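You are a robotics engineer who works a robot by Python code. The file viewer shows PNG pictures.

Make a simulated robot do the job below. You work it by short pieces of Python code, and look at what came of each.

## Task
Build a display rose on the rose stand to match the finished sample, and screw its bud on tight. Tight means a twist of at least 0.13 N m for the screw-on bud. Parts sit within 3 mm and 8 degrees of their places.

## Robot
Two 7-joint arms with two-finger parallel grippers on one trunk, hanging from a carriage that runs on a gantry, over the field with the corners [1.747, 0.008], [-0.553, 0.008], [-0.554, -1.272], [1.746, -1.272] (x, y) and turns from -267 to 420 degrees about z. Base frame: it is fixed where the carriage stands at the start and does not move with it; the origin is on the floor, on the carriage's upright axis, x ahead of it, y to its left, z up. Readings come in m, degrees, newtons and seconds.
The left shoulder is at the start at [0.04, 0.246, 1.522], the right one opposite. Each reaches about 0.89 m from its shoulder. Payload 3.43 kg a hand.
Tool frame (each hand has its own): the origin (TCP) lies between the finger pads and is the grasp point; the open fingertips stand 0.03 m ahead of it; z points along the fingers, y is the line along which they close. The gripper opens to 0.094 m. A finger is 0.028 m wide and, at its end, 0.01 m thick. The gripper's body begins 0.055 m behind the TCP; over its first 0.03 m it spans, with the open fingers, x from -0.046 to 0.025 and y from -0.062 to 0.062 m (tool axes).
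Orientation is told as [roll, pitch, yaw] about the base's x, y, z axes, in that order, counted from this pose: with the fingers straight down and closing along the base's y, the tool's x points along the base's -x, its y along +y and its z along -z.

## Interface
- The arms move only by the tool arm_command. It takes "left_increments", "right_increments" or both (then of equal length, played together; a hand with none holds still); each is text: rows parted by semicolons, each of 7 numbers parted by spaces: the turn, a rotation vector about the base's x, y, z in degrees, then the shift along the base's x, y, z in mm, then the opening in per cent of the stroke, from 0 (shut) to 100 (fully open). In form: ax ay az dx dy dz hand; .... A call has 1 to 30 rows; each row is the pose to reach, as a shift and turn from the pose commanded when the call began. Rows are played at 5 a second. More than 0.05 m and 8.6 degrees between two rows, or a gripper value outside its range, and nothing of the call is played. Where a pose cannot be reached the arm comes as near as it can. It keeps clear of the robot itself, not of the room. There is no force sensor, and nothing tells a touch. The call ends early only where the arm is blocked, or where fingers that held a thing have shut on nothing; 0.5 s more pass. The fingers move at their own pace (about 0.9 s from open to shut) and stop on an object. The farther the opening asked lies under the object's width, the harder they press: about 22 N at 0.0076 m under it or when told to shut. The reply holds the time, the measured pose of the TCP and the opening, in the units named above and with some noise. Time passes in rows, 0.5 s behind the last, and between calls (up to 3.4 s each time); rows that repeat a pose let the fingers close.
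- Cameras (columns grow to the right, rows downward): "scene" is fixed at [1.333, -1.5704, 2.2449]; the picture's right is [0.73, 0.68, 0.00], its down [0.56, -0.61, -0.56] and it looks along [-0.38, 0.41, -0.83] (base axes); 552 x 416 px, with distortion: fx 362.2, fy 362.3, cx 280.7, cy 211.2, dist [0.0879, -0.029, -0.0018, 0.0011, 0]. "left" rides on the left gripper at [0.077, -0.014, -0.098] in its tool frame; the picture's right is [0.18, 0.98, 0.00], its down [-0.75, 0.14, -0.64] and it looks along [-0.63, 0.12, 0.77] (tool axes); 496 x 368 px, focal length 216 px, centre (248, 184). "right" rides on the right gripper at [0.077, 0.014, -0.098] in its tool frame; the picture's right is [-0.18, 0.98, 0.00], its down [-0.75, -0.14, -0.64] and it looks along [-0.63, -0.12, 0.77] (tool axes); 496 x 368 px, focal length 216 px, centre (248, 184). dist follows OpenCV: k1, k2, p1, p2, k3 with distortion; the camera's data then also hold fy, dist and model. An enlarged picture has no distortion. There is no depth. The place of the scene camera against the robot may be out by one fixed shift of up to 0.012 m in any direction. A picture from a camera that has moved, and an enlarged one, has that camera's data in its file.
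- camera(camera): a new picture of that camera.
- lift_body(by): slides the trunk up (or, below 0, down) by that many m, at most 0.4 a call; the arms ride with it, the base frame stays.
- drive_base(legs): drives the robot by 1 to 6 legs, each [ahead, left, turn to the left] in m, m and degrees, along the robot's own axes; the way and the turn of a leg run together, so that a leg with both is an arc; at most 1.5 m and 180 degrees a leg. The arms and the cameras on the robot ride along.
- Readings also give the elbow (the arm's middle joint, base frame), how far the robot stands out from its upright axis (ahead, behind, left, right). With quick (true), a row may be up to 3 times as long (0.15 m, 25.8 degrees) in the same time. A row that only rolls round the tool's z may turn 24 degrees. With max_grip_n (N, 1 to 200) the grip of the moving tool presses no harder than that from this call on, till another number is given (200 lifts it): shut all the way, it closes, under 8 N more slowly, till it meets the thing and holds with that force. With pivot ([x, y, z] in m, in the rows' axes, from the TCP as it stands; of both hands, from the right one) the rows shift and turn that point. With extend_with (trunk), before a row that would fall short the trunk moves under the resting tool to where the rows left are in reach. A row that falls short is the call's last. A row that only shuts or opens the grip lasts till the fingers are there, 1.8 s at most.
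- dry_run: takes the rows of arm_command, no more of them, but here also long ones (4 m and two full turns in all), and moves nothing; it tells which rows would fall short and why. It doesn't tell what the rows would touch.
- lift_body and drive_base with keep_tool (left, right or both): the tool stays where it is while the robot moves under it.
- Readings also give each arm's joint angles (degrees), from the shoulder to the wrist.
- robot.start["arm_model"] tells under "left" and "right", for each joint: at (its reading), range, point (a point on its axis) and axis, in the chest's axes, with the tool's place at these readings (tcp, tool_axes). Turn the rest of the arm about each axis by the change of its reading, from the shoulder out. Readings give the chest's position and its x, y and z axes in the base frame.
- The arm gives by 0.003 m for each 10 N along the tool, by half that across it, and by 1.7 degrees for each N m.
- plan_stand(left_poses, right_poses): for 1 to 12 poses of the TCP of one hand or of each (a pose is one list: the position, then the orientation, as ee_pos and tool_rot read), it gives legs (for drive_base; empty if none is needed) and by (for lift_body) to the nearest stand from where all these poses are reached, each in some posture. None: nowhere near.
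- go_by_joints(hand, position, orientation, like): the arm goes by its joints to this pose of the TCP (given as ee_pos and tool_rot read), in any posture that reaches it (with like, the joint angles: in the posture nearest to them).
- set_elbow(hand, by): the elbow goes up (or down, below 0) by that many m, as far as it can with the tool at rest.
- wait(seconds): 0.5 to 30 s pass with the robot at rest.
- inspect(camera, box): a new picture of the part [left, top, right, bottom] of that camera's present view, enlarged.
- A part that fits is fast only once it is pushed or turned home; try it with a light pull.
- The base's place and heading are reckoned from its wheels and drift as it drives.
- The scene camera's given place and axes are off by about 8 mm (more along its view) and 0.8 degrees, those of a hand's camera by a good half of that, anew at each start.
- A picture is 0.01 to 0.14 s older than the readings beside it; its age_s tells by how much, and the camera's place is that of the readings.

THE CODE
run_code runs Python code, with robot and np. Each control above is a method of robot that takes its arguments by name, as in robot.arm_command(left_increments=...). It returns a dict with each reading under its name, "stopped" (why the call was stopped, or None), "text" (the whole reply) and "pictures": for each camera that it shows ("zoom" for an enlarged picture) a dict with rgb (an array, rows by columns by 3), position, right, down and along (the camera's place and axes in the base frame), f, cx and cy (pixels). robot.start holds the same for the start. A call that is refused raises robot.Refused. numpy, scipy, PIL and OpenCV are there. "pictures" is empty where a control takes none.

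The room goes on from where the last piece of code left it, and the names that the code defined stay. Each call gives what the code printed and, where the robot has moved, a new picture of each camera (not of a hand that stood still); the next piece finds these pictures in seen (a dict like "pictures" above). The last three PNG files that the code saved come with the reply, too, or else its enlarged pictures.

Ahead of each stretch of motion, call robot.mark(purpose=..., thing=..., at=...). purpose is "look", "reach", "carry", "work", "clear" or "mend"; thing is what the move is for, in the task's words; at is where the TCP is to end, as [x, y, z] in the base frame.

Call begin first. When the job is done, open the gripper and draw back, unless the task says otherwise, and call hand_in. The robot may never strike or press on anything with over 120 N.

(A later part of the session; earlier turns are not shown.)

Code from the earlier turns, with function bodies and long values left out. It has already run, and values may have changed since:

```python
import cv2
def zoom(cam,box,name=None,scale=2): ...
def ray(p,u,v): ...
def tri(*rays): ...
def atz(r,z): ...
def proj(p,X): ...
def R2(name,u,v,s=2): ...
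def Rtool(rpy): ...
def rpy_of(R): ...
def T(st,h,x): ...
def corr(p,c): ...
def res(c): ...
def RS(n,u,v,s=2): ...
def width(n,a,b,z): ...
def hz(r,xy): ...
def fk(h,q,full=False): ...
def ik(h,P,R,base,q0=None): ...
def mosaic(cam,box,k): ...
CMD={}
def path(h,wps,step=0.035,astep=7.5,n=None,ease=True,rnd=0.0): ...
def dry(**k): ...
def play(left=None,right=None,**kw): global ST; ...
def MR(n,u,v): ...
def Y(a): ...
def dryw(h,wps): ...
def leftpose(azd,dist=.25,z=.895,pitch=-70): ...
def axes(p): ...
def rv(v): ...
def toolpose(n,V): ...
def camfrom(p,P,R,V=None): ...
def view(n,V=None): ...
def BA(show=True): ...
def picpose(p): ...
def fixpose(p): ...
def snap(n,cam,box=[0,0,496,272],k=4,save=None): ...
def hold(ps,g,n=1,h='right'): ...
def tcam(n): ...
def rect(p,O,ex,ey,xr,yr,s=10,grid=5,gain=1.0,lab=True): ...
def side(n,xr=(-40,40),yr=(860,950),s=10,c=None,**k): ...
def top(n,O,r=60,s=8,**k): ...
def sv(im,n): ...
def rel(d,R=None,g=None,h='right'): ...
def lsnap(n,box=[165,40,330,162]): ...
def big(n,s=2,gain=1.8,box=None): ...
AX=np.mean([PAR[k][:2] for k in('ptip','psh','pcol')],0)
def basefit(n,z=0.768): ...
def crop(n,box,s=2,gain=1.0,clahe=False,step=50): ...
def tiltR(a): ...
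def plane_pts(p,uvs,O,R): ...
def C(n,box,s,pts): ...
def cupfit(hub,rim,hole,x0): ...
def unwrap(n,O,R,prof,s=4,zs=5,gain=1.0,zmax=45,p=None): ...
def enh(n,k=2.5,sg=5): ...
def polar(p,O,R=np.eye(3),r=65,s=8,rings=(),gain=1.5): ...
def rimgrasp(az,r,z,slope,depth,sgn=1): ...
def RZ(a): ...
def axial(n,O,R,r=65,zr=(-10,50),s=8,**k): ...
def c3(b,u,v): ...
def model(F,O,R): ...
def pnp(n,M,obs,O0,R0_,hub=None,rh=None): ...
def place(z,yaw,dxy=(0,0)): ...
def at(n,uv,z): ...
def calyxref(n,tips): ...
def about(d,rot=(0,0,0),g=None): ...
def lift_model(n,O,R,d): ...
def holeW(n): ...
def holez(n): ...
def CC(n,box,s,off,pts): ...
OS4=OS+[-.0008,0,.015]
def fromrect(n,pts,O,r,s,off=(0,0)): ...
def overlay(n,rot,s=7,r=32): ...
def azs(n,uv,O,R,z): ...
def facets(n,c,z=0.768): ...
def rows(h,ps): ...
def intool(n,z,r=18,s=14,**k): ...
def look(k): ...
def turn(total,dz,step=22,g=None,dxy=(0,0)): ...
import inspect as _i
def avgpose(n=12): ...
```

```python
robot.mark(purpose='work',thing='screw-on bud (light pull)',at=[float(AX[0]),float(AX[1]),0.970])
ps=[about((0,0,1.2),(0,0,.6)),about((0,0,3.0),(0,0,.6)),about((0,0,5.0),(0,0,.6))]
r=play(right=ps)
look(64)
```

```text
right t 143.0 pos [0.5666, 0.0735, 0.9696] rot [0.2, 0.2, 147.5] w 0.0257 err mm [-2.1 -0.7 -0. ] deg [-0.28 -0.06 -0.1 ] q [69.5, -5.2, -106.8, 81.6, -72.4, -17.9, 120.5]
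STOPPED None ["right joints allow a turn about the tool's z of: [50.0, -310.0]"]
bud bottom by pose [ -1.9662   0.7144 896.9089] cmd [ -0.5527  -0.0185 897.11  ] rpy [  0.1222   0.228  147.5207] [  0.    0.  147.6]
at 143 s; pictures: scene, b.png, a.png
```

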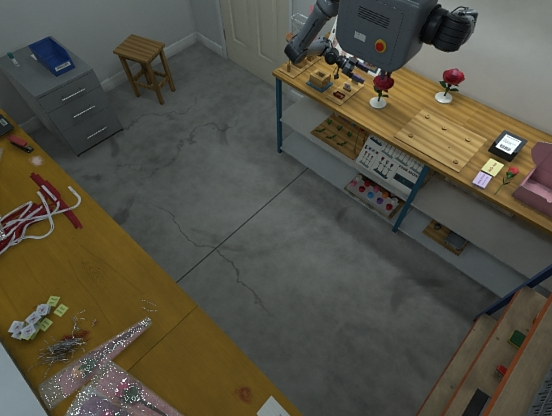

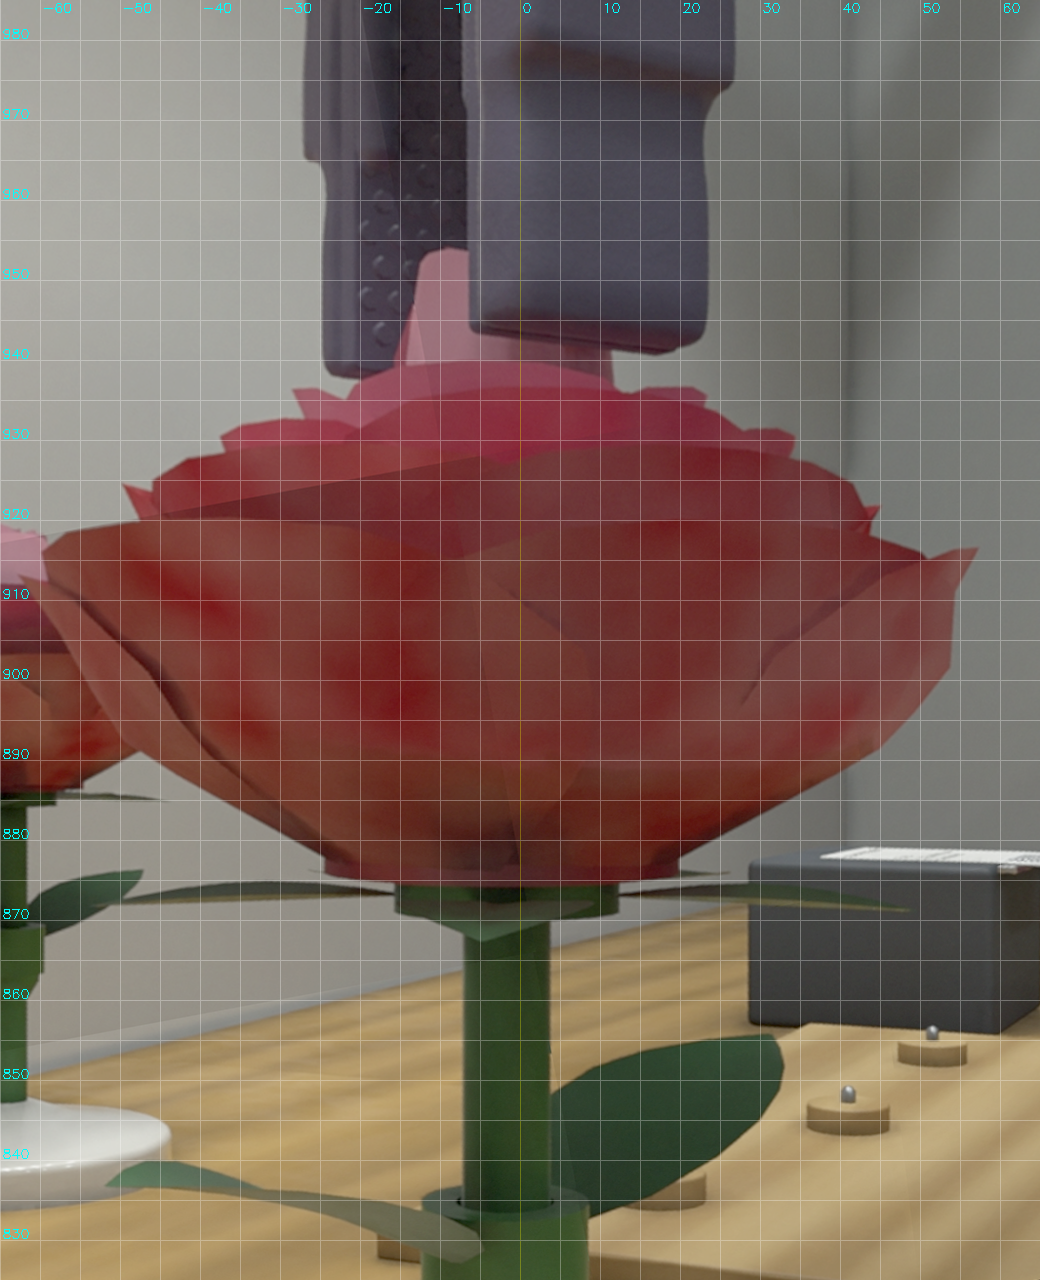

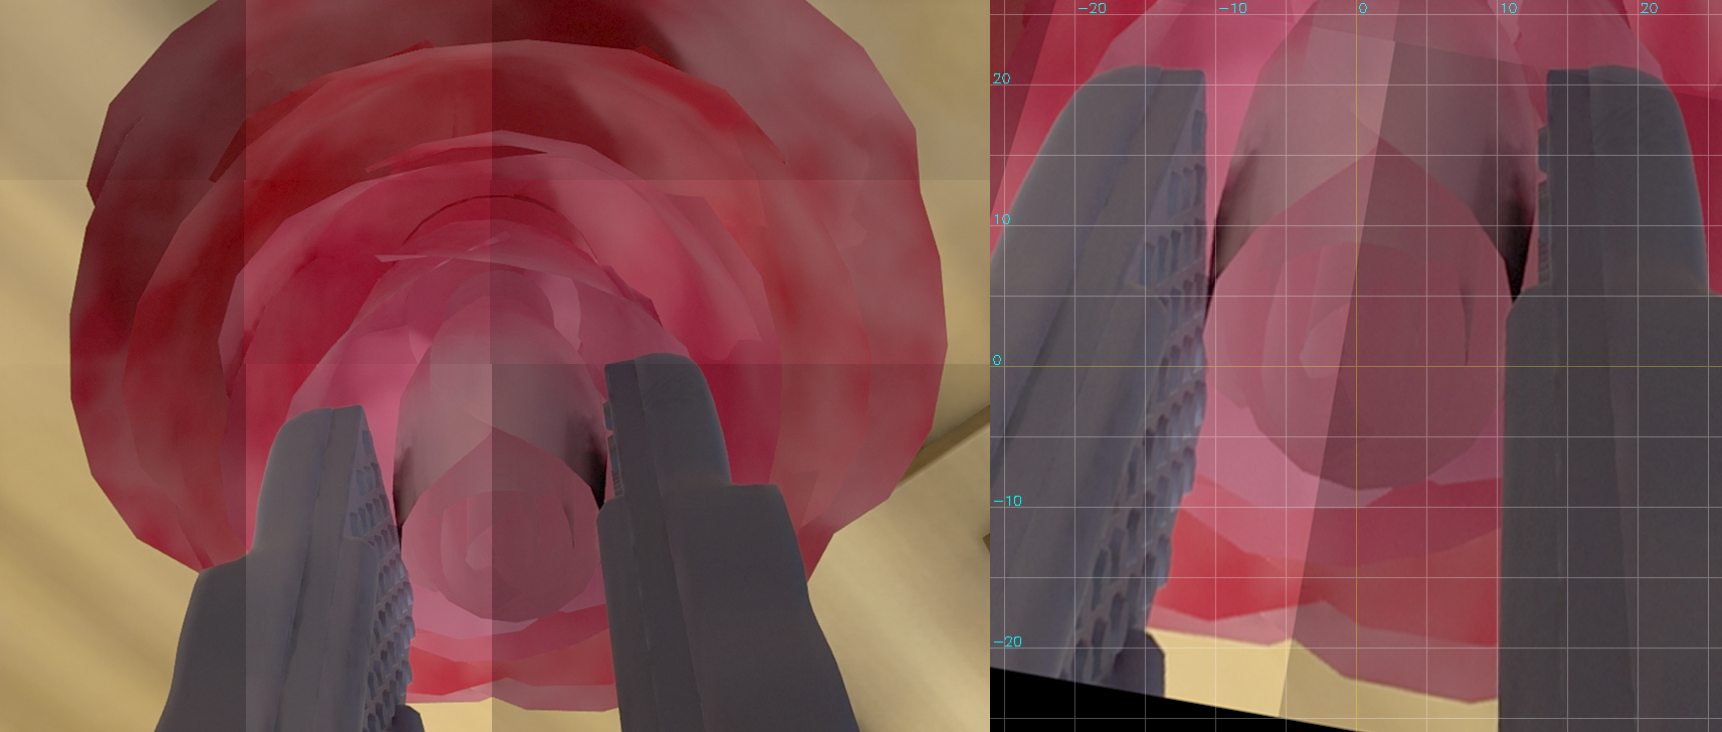

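```python
robot.mark(purpose='mend',thing='rose stand',at=[float(AX[0]),float(AX[1]),0.9675])
ps=[about((.2,-.1,0),(0,0,3)),about((.5,-.3,0),(0,0,8)),about((.7,-.4,-.2),(0,0,11)),about((.7,-.4,-1.1),(0,0,11)),about((.7,-.4,-2.2),(0,0,11))]
r=play(right=ps)
look(65)
```

```text
right t 145.1 pos [0.5685, 0.0745, 0.9677] rot [0.2, 0.2, 158.5] w 0.0257 err mm [-0.8  0.9  0.3] deg [-0.26 -0.11 -0.1 ] q [70.4, -5.5, -108.5, 82.0, -71.0, -16.8, 110.2]
STOPPED None ["right joints allow a turn about the tool's z of: [70.0, -300.0]"]
bud bottom by pose [ -0.7625  -0.1249 894.3268] cmd [  0.1473  -0.4185 894.91  ] rpy [  0.1858   0.1922 158.5409] [  0.    0.  158.6]
at 145 s; pictures: scene, right, b.png, a.png
```

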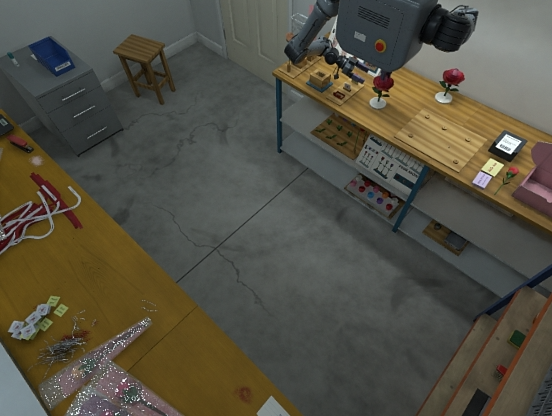

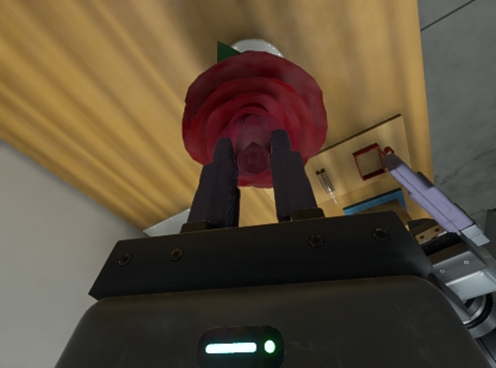

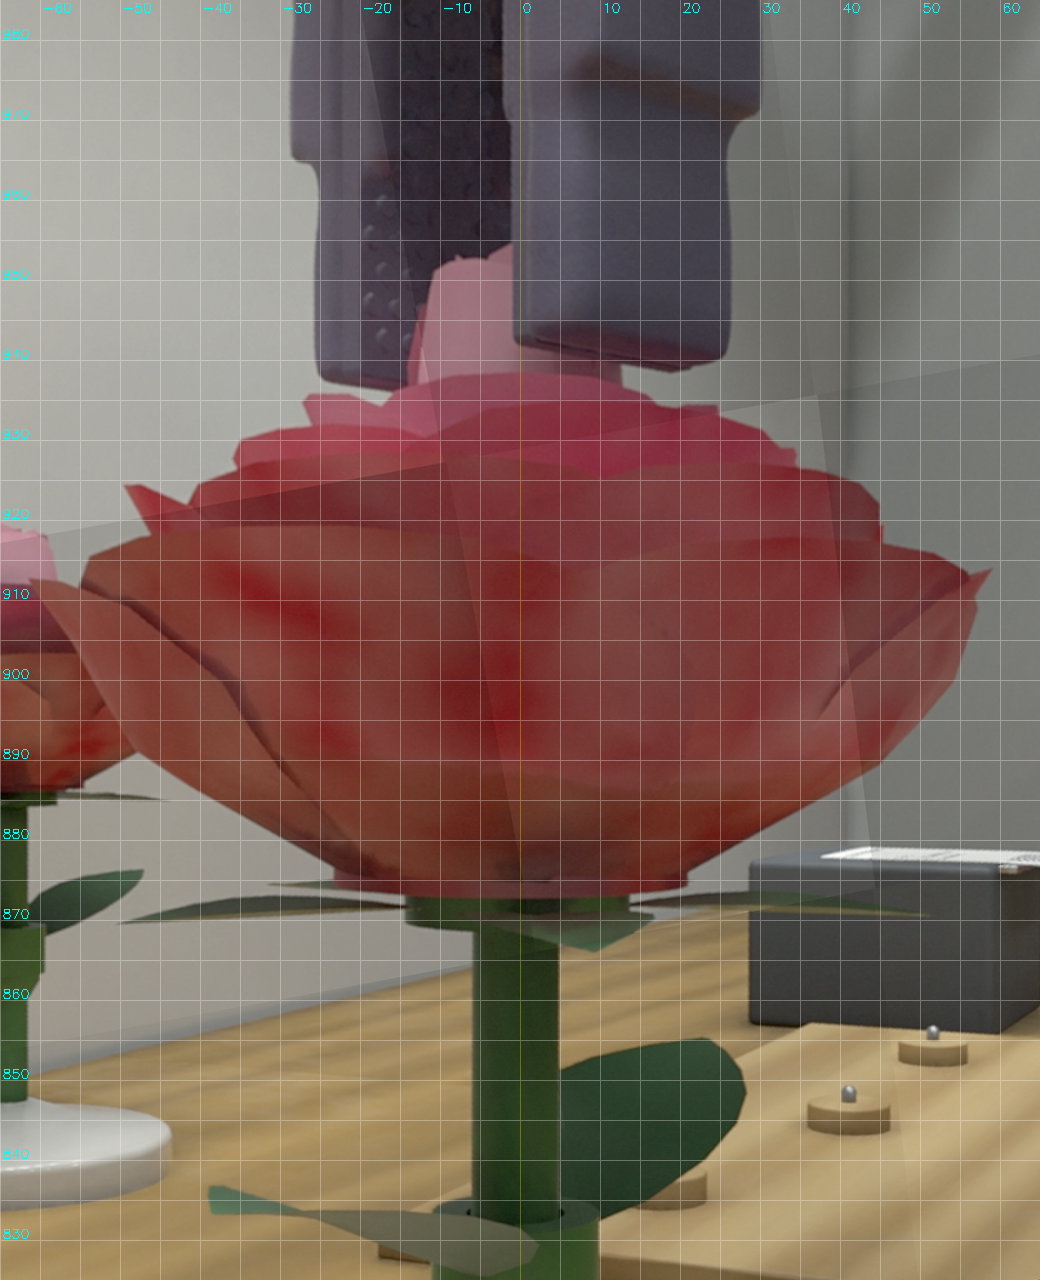

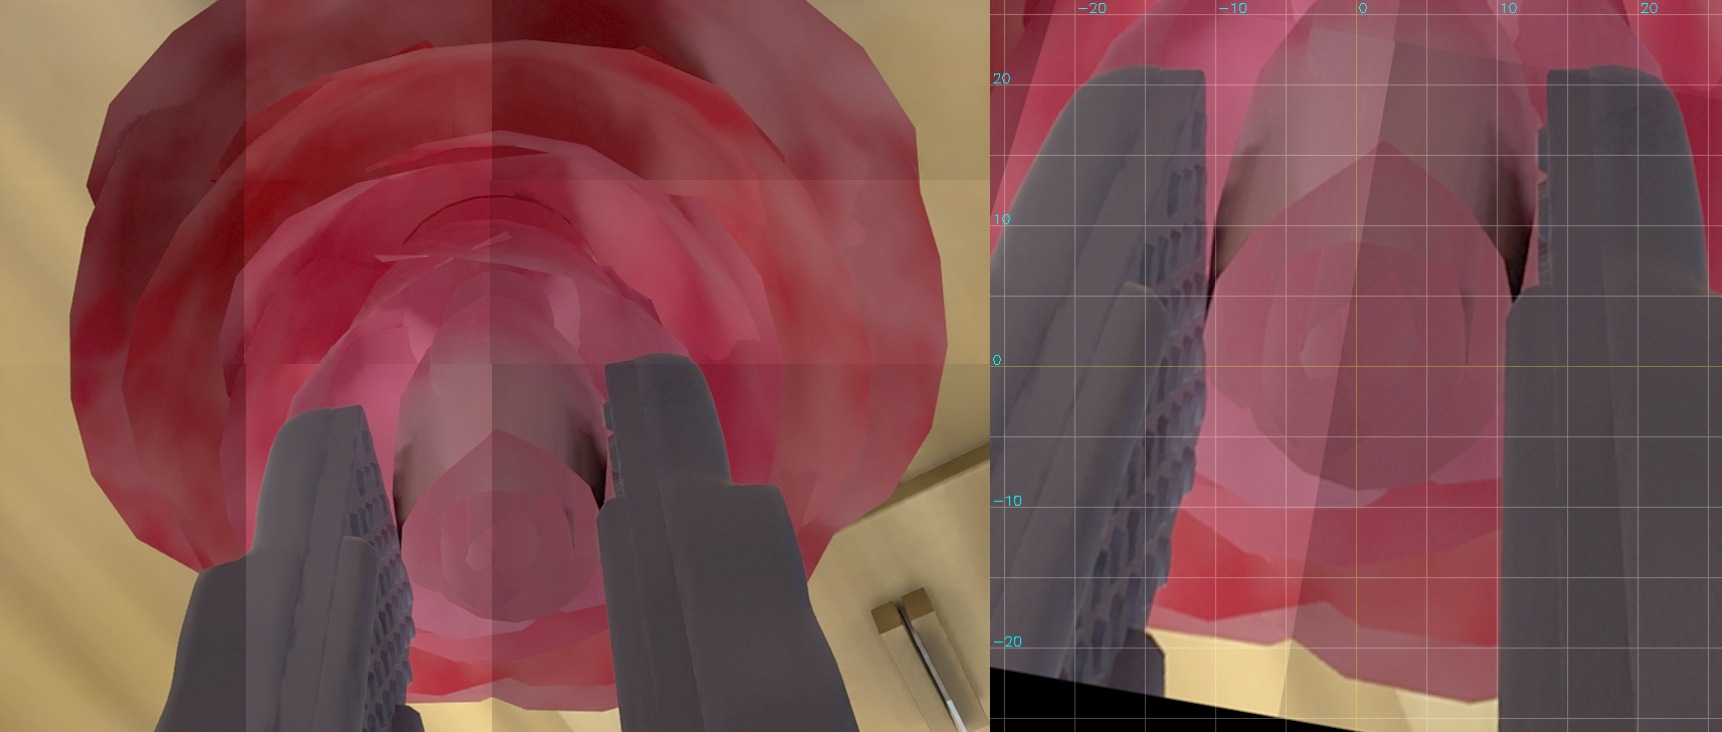

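```python
zs=[0,0,3,12,28,50,72,90,100,104]
pr=[rel((0,0,z),g=(55 if i<4 else 100)) for i,z in enumerate(zs)]
ax=-CMD['left'][1][:,2]; print(ax)
fs=[0.02,.08,.18,.32,.48,.64,.78,.9,.97,1]
pl=[rel(ax*55*f,h='left') for f in fs]
dr=robot.dry_run(left_increments=rows('left',pl),right_increments=rows('right',pr)); print(dr['text'])
```

```text
[-0.8713 -0.352   0.342 ]
every row is in reach
at 145 s; pictures: scene
```

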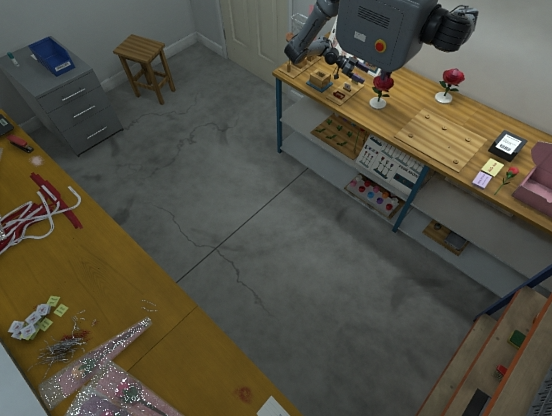

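```python
zs=[0,3,12,28,50,72,90,100,104]
pr=[rel((0,0,z),g=(55 if i<3 else 100)) for i,z in enumerate(zs)]
fs=[0,.05,.16,.32,.5,.68,.84,.95,1]
pl=[rel(ax*55*f,h='left') for f in fs]
robot.mark(purpose='clear',thing='screw-on bud',at=[float(v) for v in pr[-1][0]])
r=play(left=pl,right=pr)
lsnap('l66',[165,20,330,260])
sv(side('l66',(-110,70),(750,985),s=5.5,gain=1.5),'b')
snap('r66','right',[170,90,335,230],6)
sv(big('r66',1,1.5),'a')
```

```text
left t 148.5 pos [0.4001, 0.0057, 0.9532] rot [-0.4, -70.0, 22.4] w 0.0942 err mm [ 0.  -2.7  0.6] deg [-0.13 -0.05  0.02] q [-26.9, 32.5, 8.8, 93.0, -68.9, 19.0, -6.9]
right t 148.5 pos [0.5683, 0.0741, 1.0696] rot [0.1, 0.2, 158.5] w 0.0937 err mm [-1.   0.5 -1.8] deg [-0.17 -0.15 -0.1 ] q [87.9, -5.4, -108.8, 95.9, -71.7, -3.9, 123.5]
STOPPED None ["left joints allow a turn about the tool's z of: [190.0, -180.0]", "right joints allow a turn about the tool's z of: [50.0, -310.0]"]
at 148 s; pictures: scene, right, left, b.png, a.png
```

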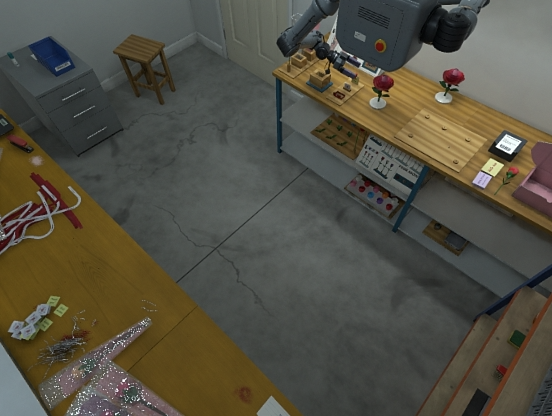

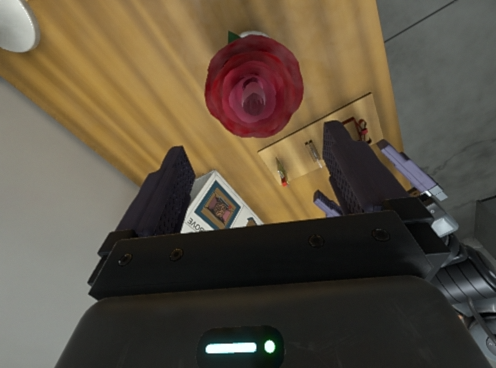

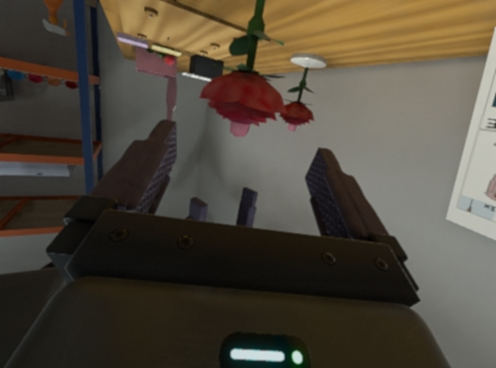

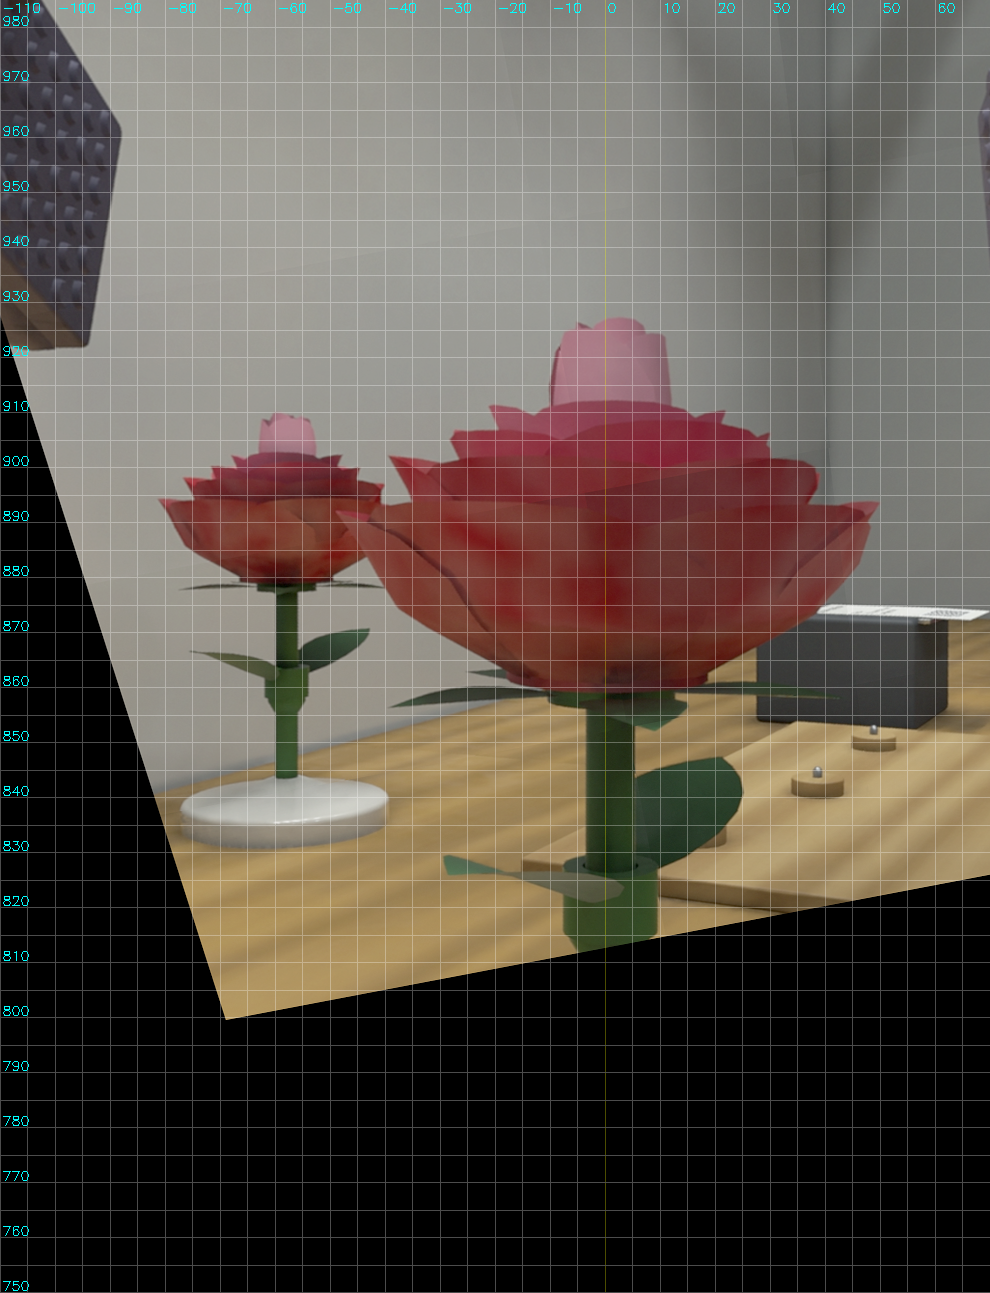

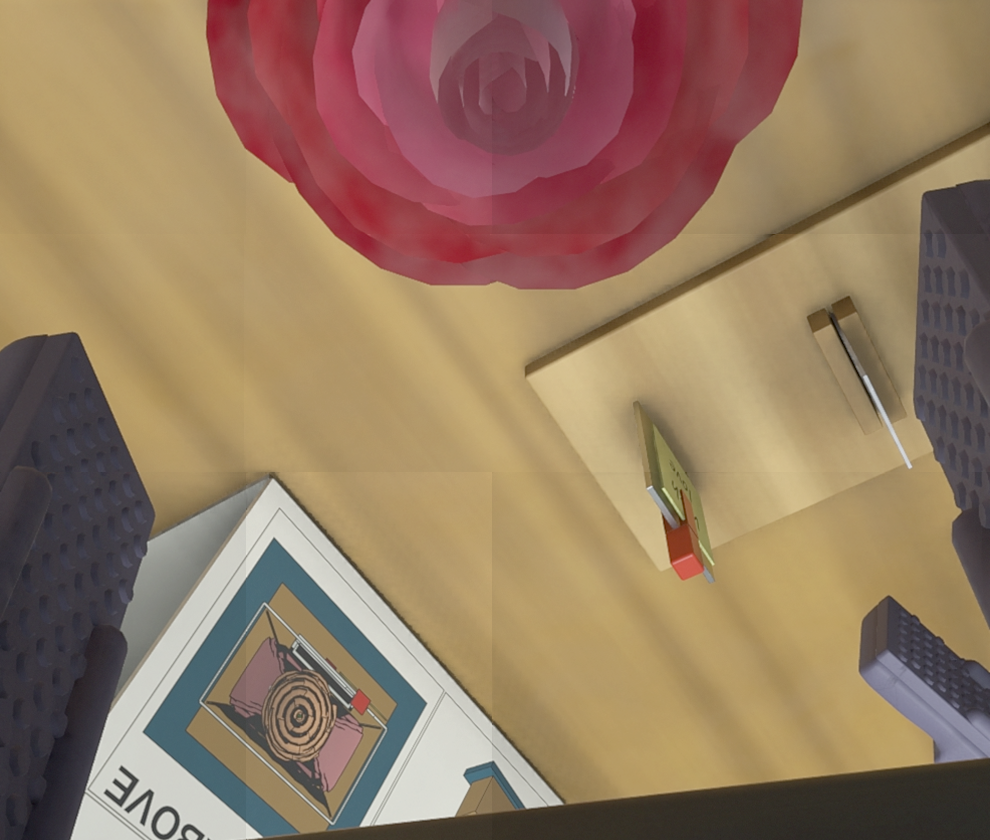

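```python
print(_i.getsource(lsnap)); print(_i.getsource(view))
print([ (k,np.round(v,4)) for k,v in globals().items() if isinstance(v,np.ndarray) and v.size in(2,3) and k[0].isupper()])
snap('l67','left',[180,0,345,150],6)
sv(side('l67',(-130,80),(800,975),s=5.5,gain=1.5),'b')
a0=robot.start['pictures']['scene']['rgb']; a1=robot.camera(camera='scene')['pictures']['scene']['rgb']
sv(np.vstack([cv2.resize(x[10:230,250:552],None,fx=3,fy=3,interpolation=cv2.INTER_CUBIC) for x in(a0,a1)]),'a')
z=robot.inspect(camera='scene',box=[355,55,485,130])['pictures']['zoom']['rgb']; sv(cv2.resize(z,None,fx=2,fy=2),'c')
```

```text
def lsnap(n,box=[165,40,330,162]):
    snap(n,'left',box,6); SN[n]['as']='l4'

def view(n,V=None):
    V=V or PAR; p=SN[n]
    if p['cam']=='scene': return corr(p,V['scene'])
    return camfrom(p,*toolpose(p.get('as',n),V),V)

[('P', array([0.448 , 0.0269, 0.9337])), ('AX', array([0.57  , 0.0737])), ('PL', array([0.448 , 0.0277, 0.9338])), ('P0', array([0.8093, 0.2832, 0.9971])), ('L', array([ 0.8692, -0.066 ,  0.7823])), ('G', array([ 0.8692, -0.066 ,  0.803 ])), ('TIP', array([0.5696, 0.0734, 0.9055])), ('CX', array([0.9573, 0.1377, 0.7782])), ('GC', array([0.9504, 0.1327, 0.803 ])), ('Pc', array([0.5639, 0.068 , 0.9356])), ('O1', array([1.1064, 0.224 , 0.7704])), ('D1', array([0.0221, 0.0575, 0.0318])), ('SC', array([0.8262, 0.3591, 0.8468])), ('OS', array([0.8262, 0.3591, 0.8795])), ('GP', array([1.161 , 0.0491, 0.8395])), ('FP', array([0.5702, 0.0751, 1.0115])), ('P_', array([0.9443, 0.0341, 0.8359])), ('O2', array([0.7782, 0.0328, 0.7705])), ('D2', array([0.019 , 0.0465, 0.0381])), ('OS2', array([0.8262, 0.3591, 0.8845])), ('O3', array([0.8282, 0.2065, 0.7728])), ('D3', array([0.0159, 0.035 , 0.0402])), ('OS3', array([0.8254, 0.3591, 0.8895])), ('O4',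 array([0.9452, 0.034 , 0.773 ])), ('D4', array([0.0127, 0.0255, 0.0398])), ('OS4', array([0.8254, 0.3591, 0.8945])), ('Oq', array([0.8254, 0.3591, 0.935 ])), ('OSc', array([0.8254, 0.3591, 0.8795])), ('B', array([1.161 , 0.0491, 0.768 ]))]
at 148 s; pictures: b.png, a.png, c.png
```

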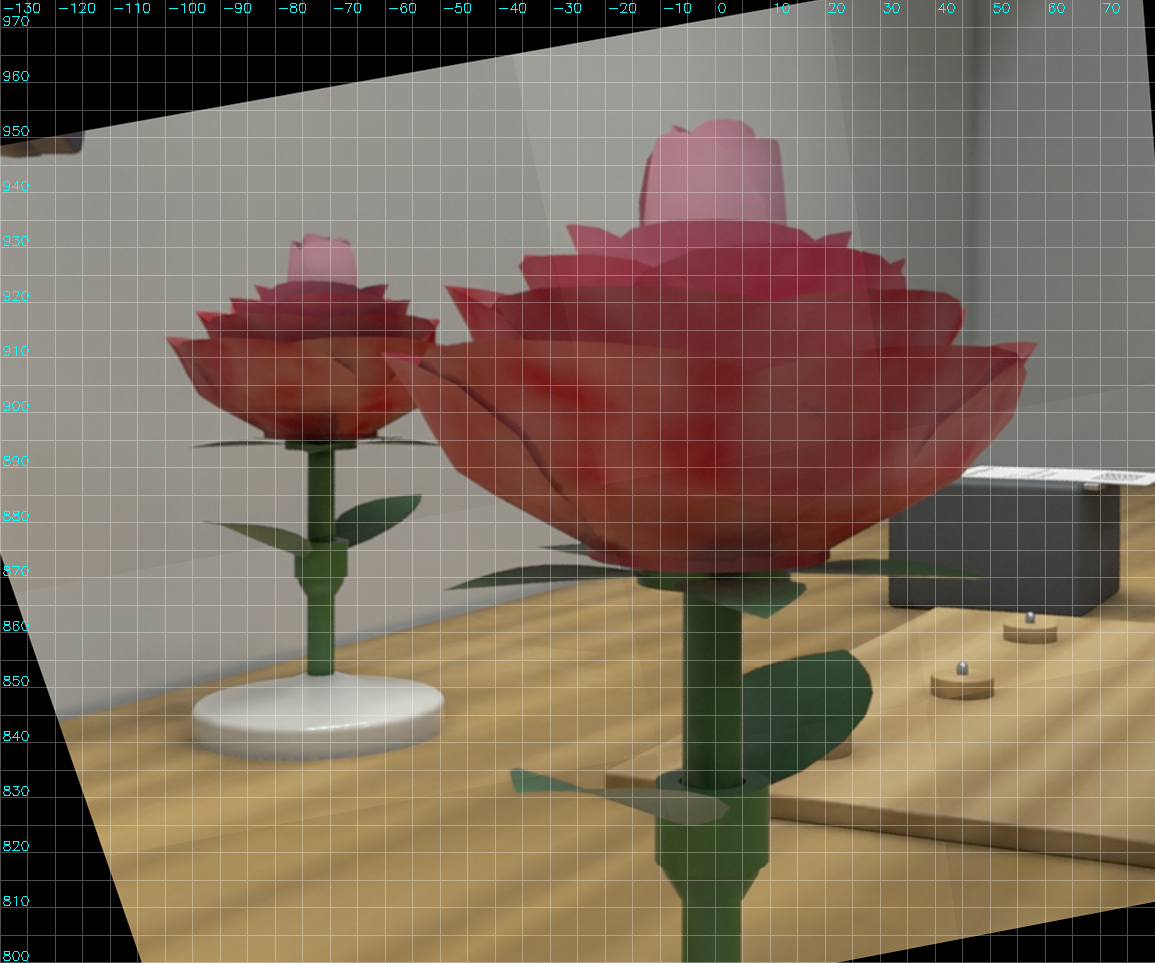

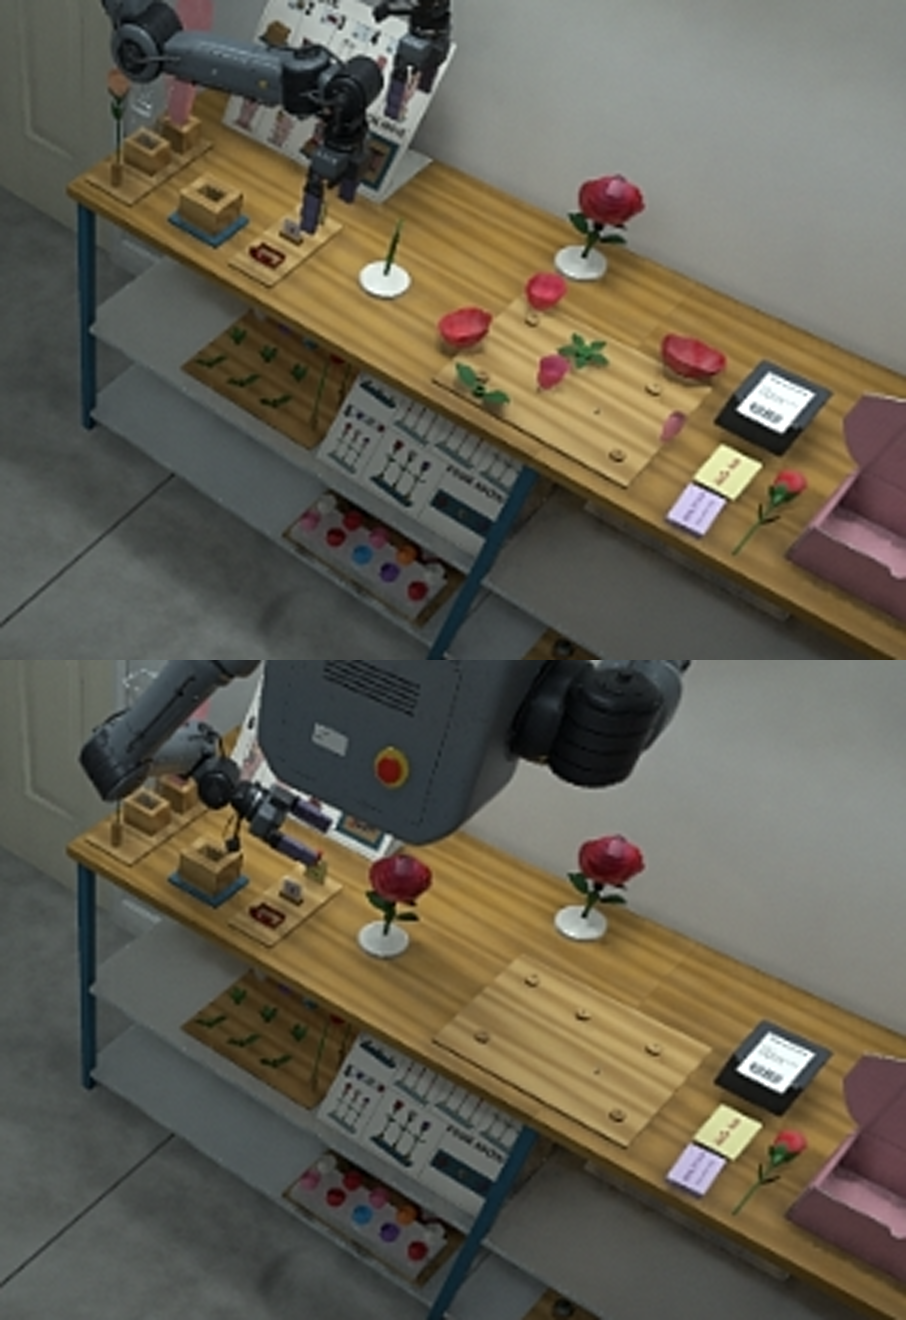

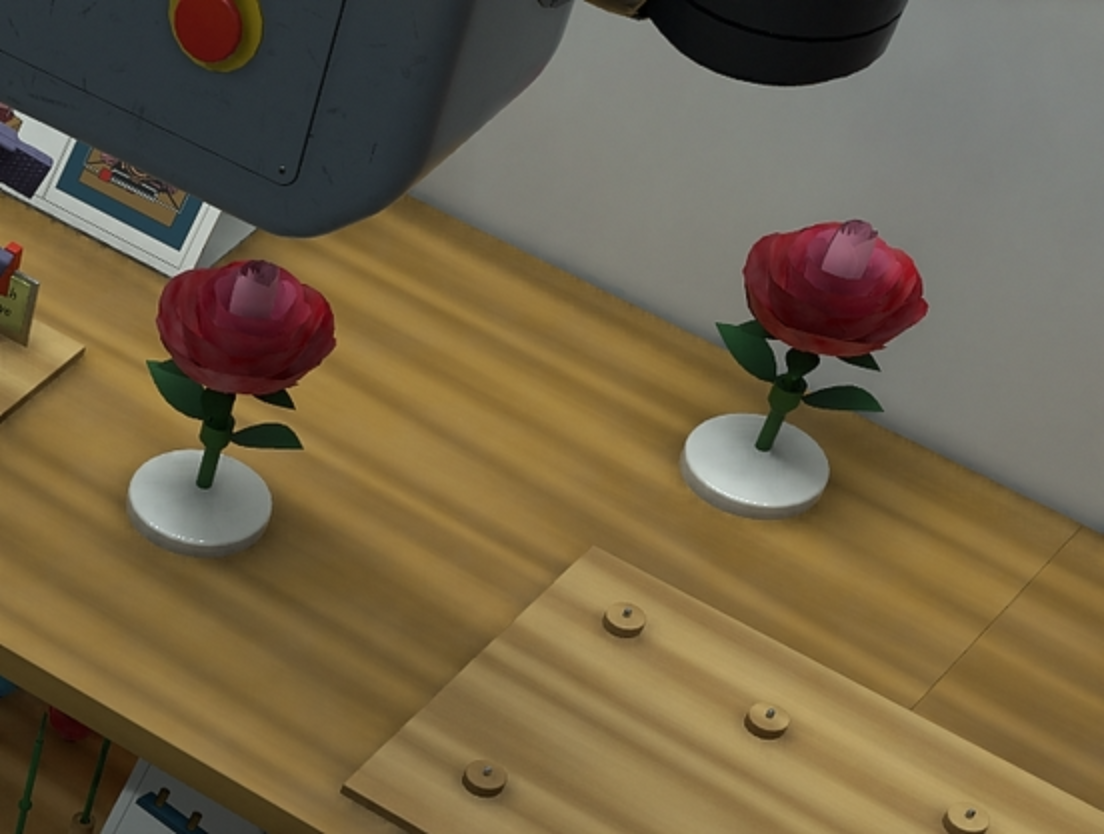

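```python
sv(np.hstack([side('l67',(-65,65),(805,970),s=6,gain=1.5),side('l67',(-65,65),(805,970),s=6,c=OS4,gain=1.5)]),'b')
```

```text
at 148 s; pictures: b.png
```

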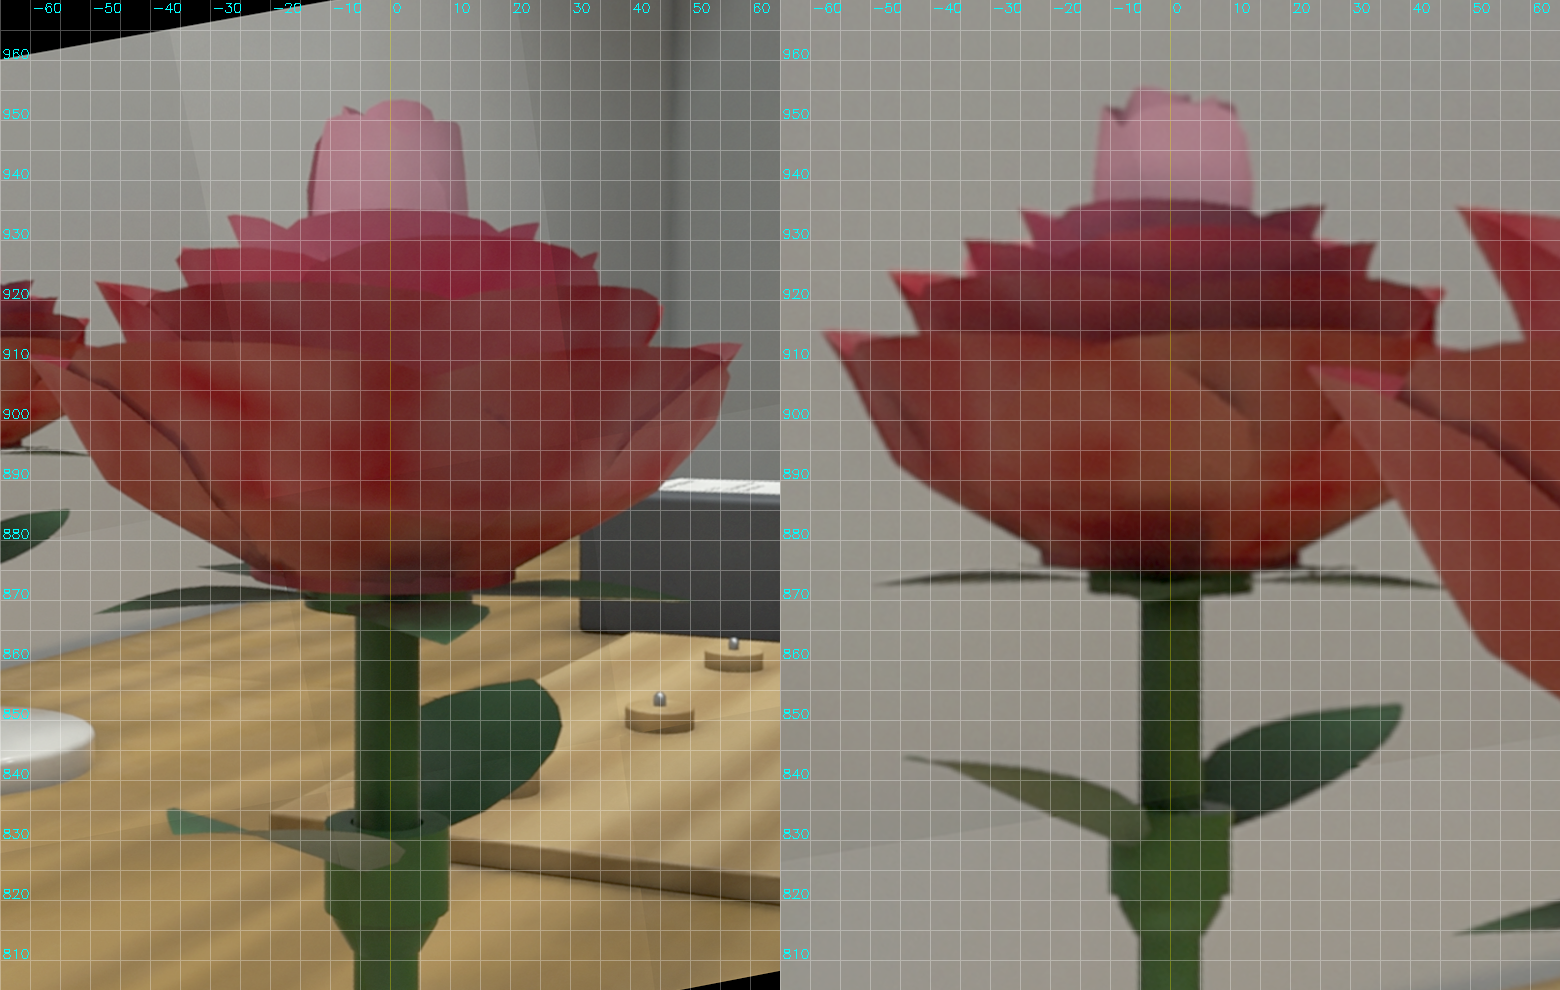

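Request:
hand_in()

```text
Handed in.
```

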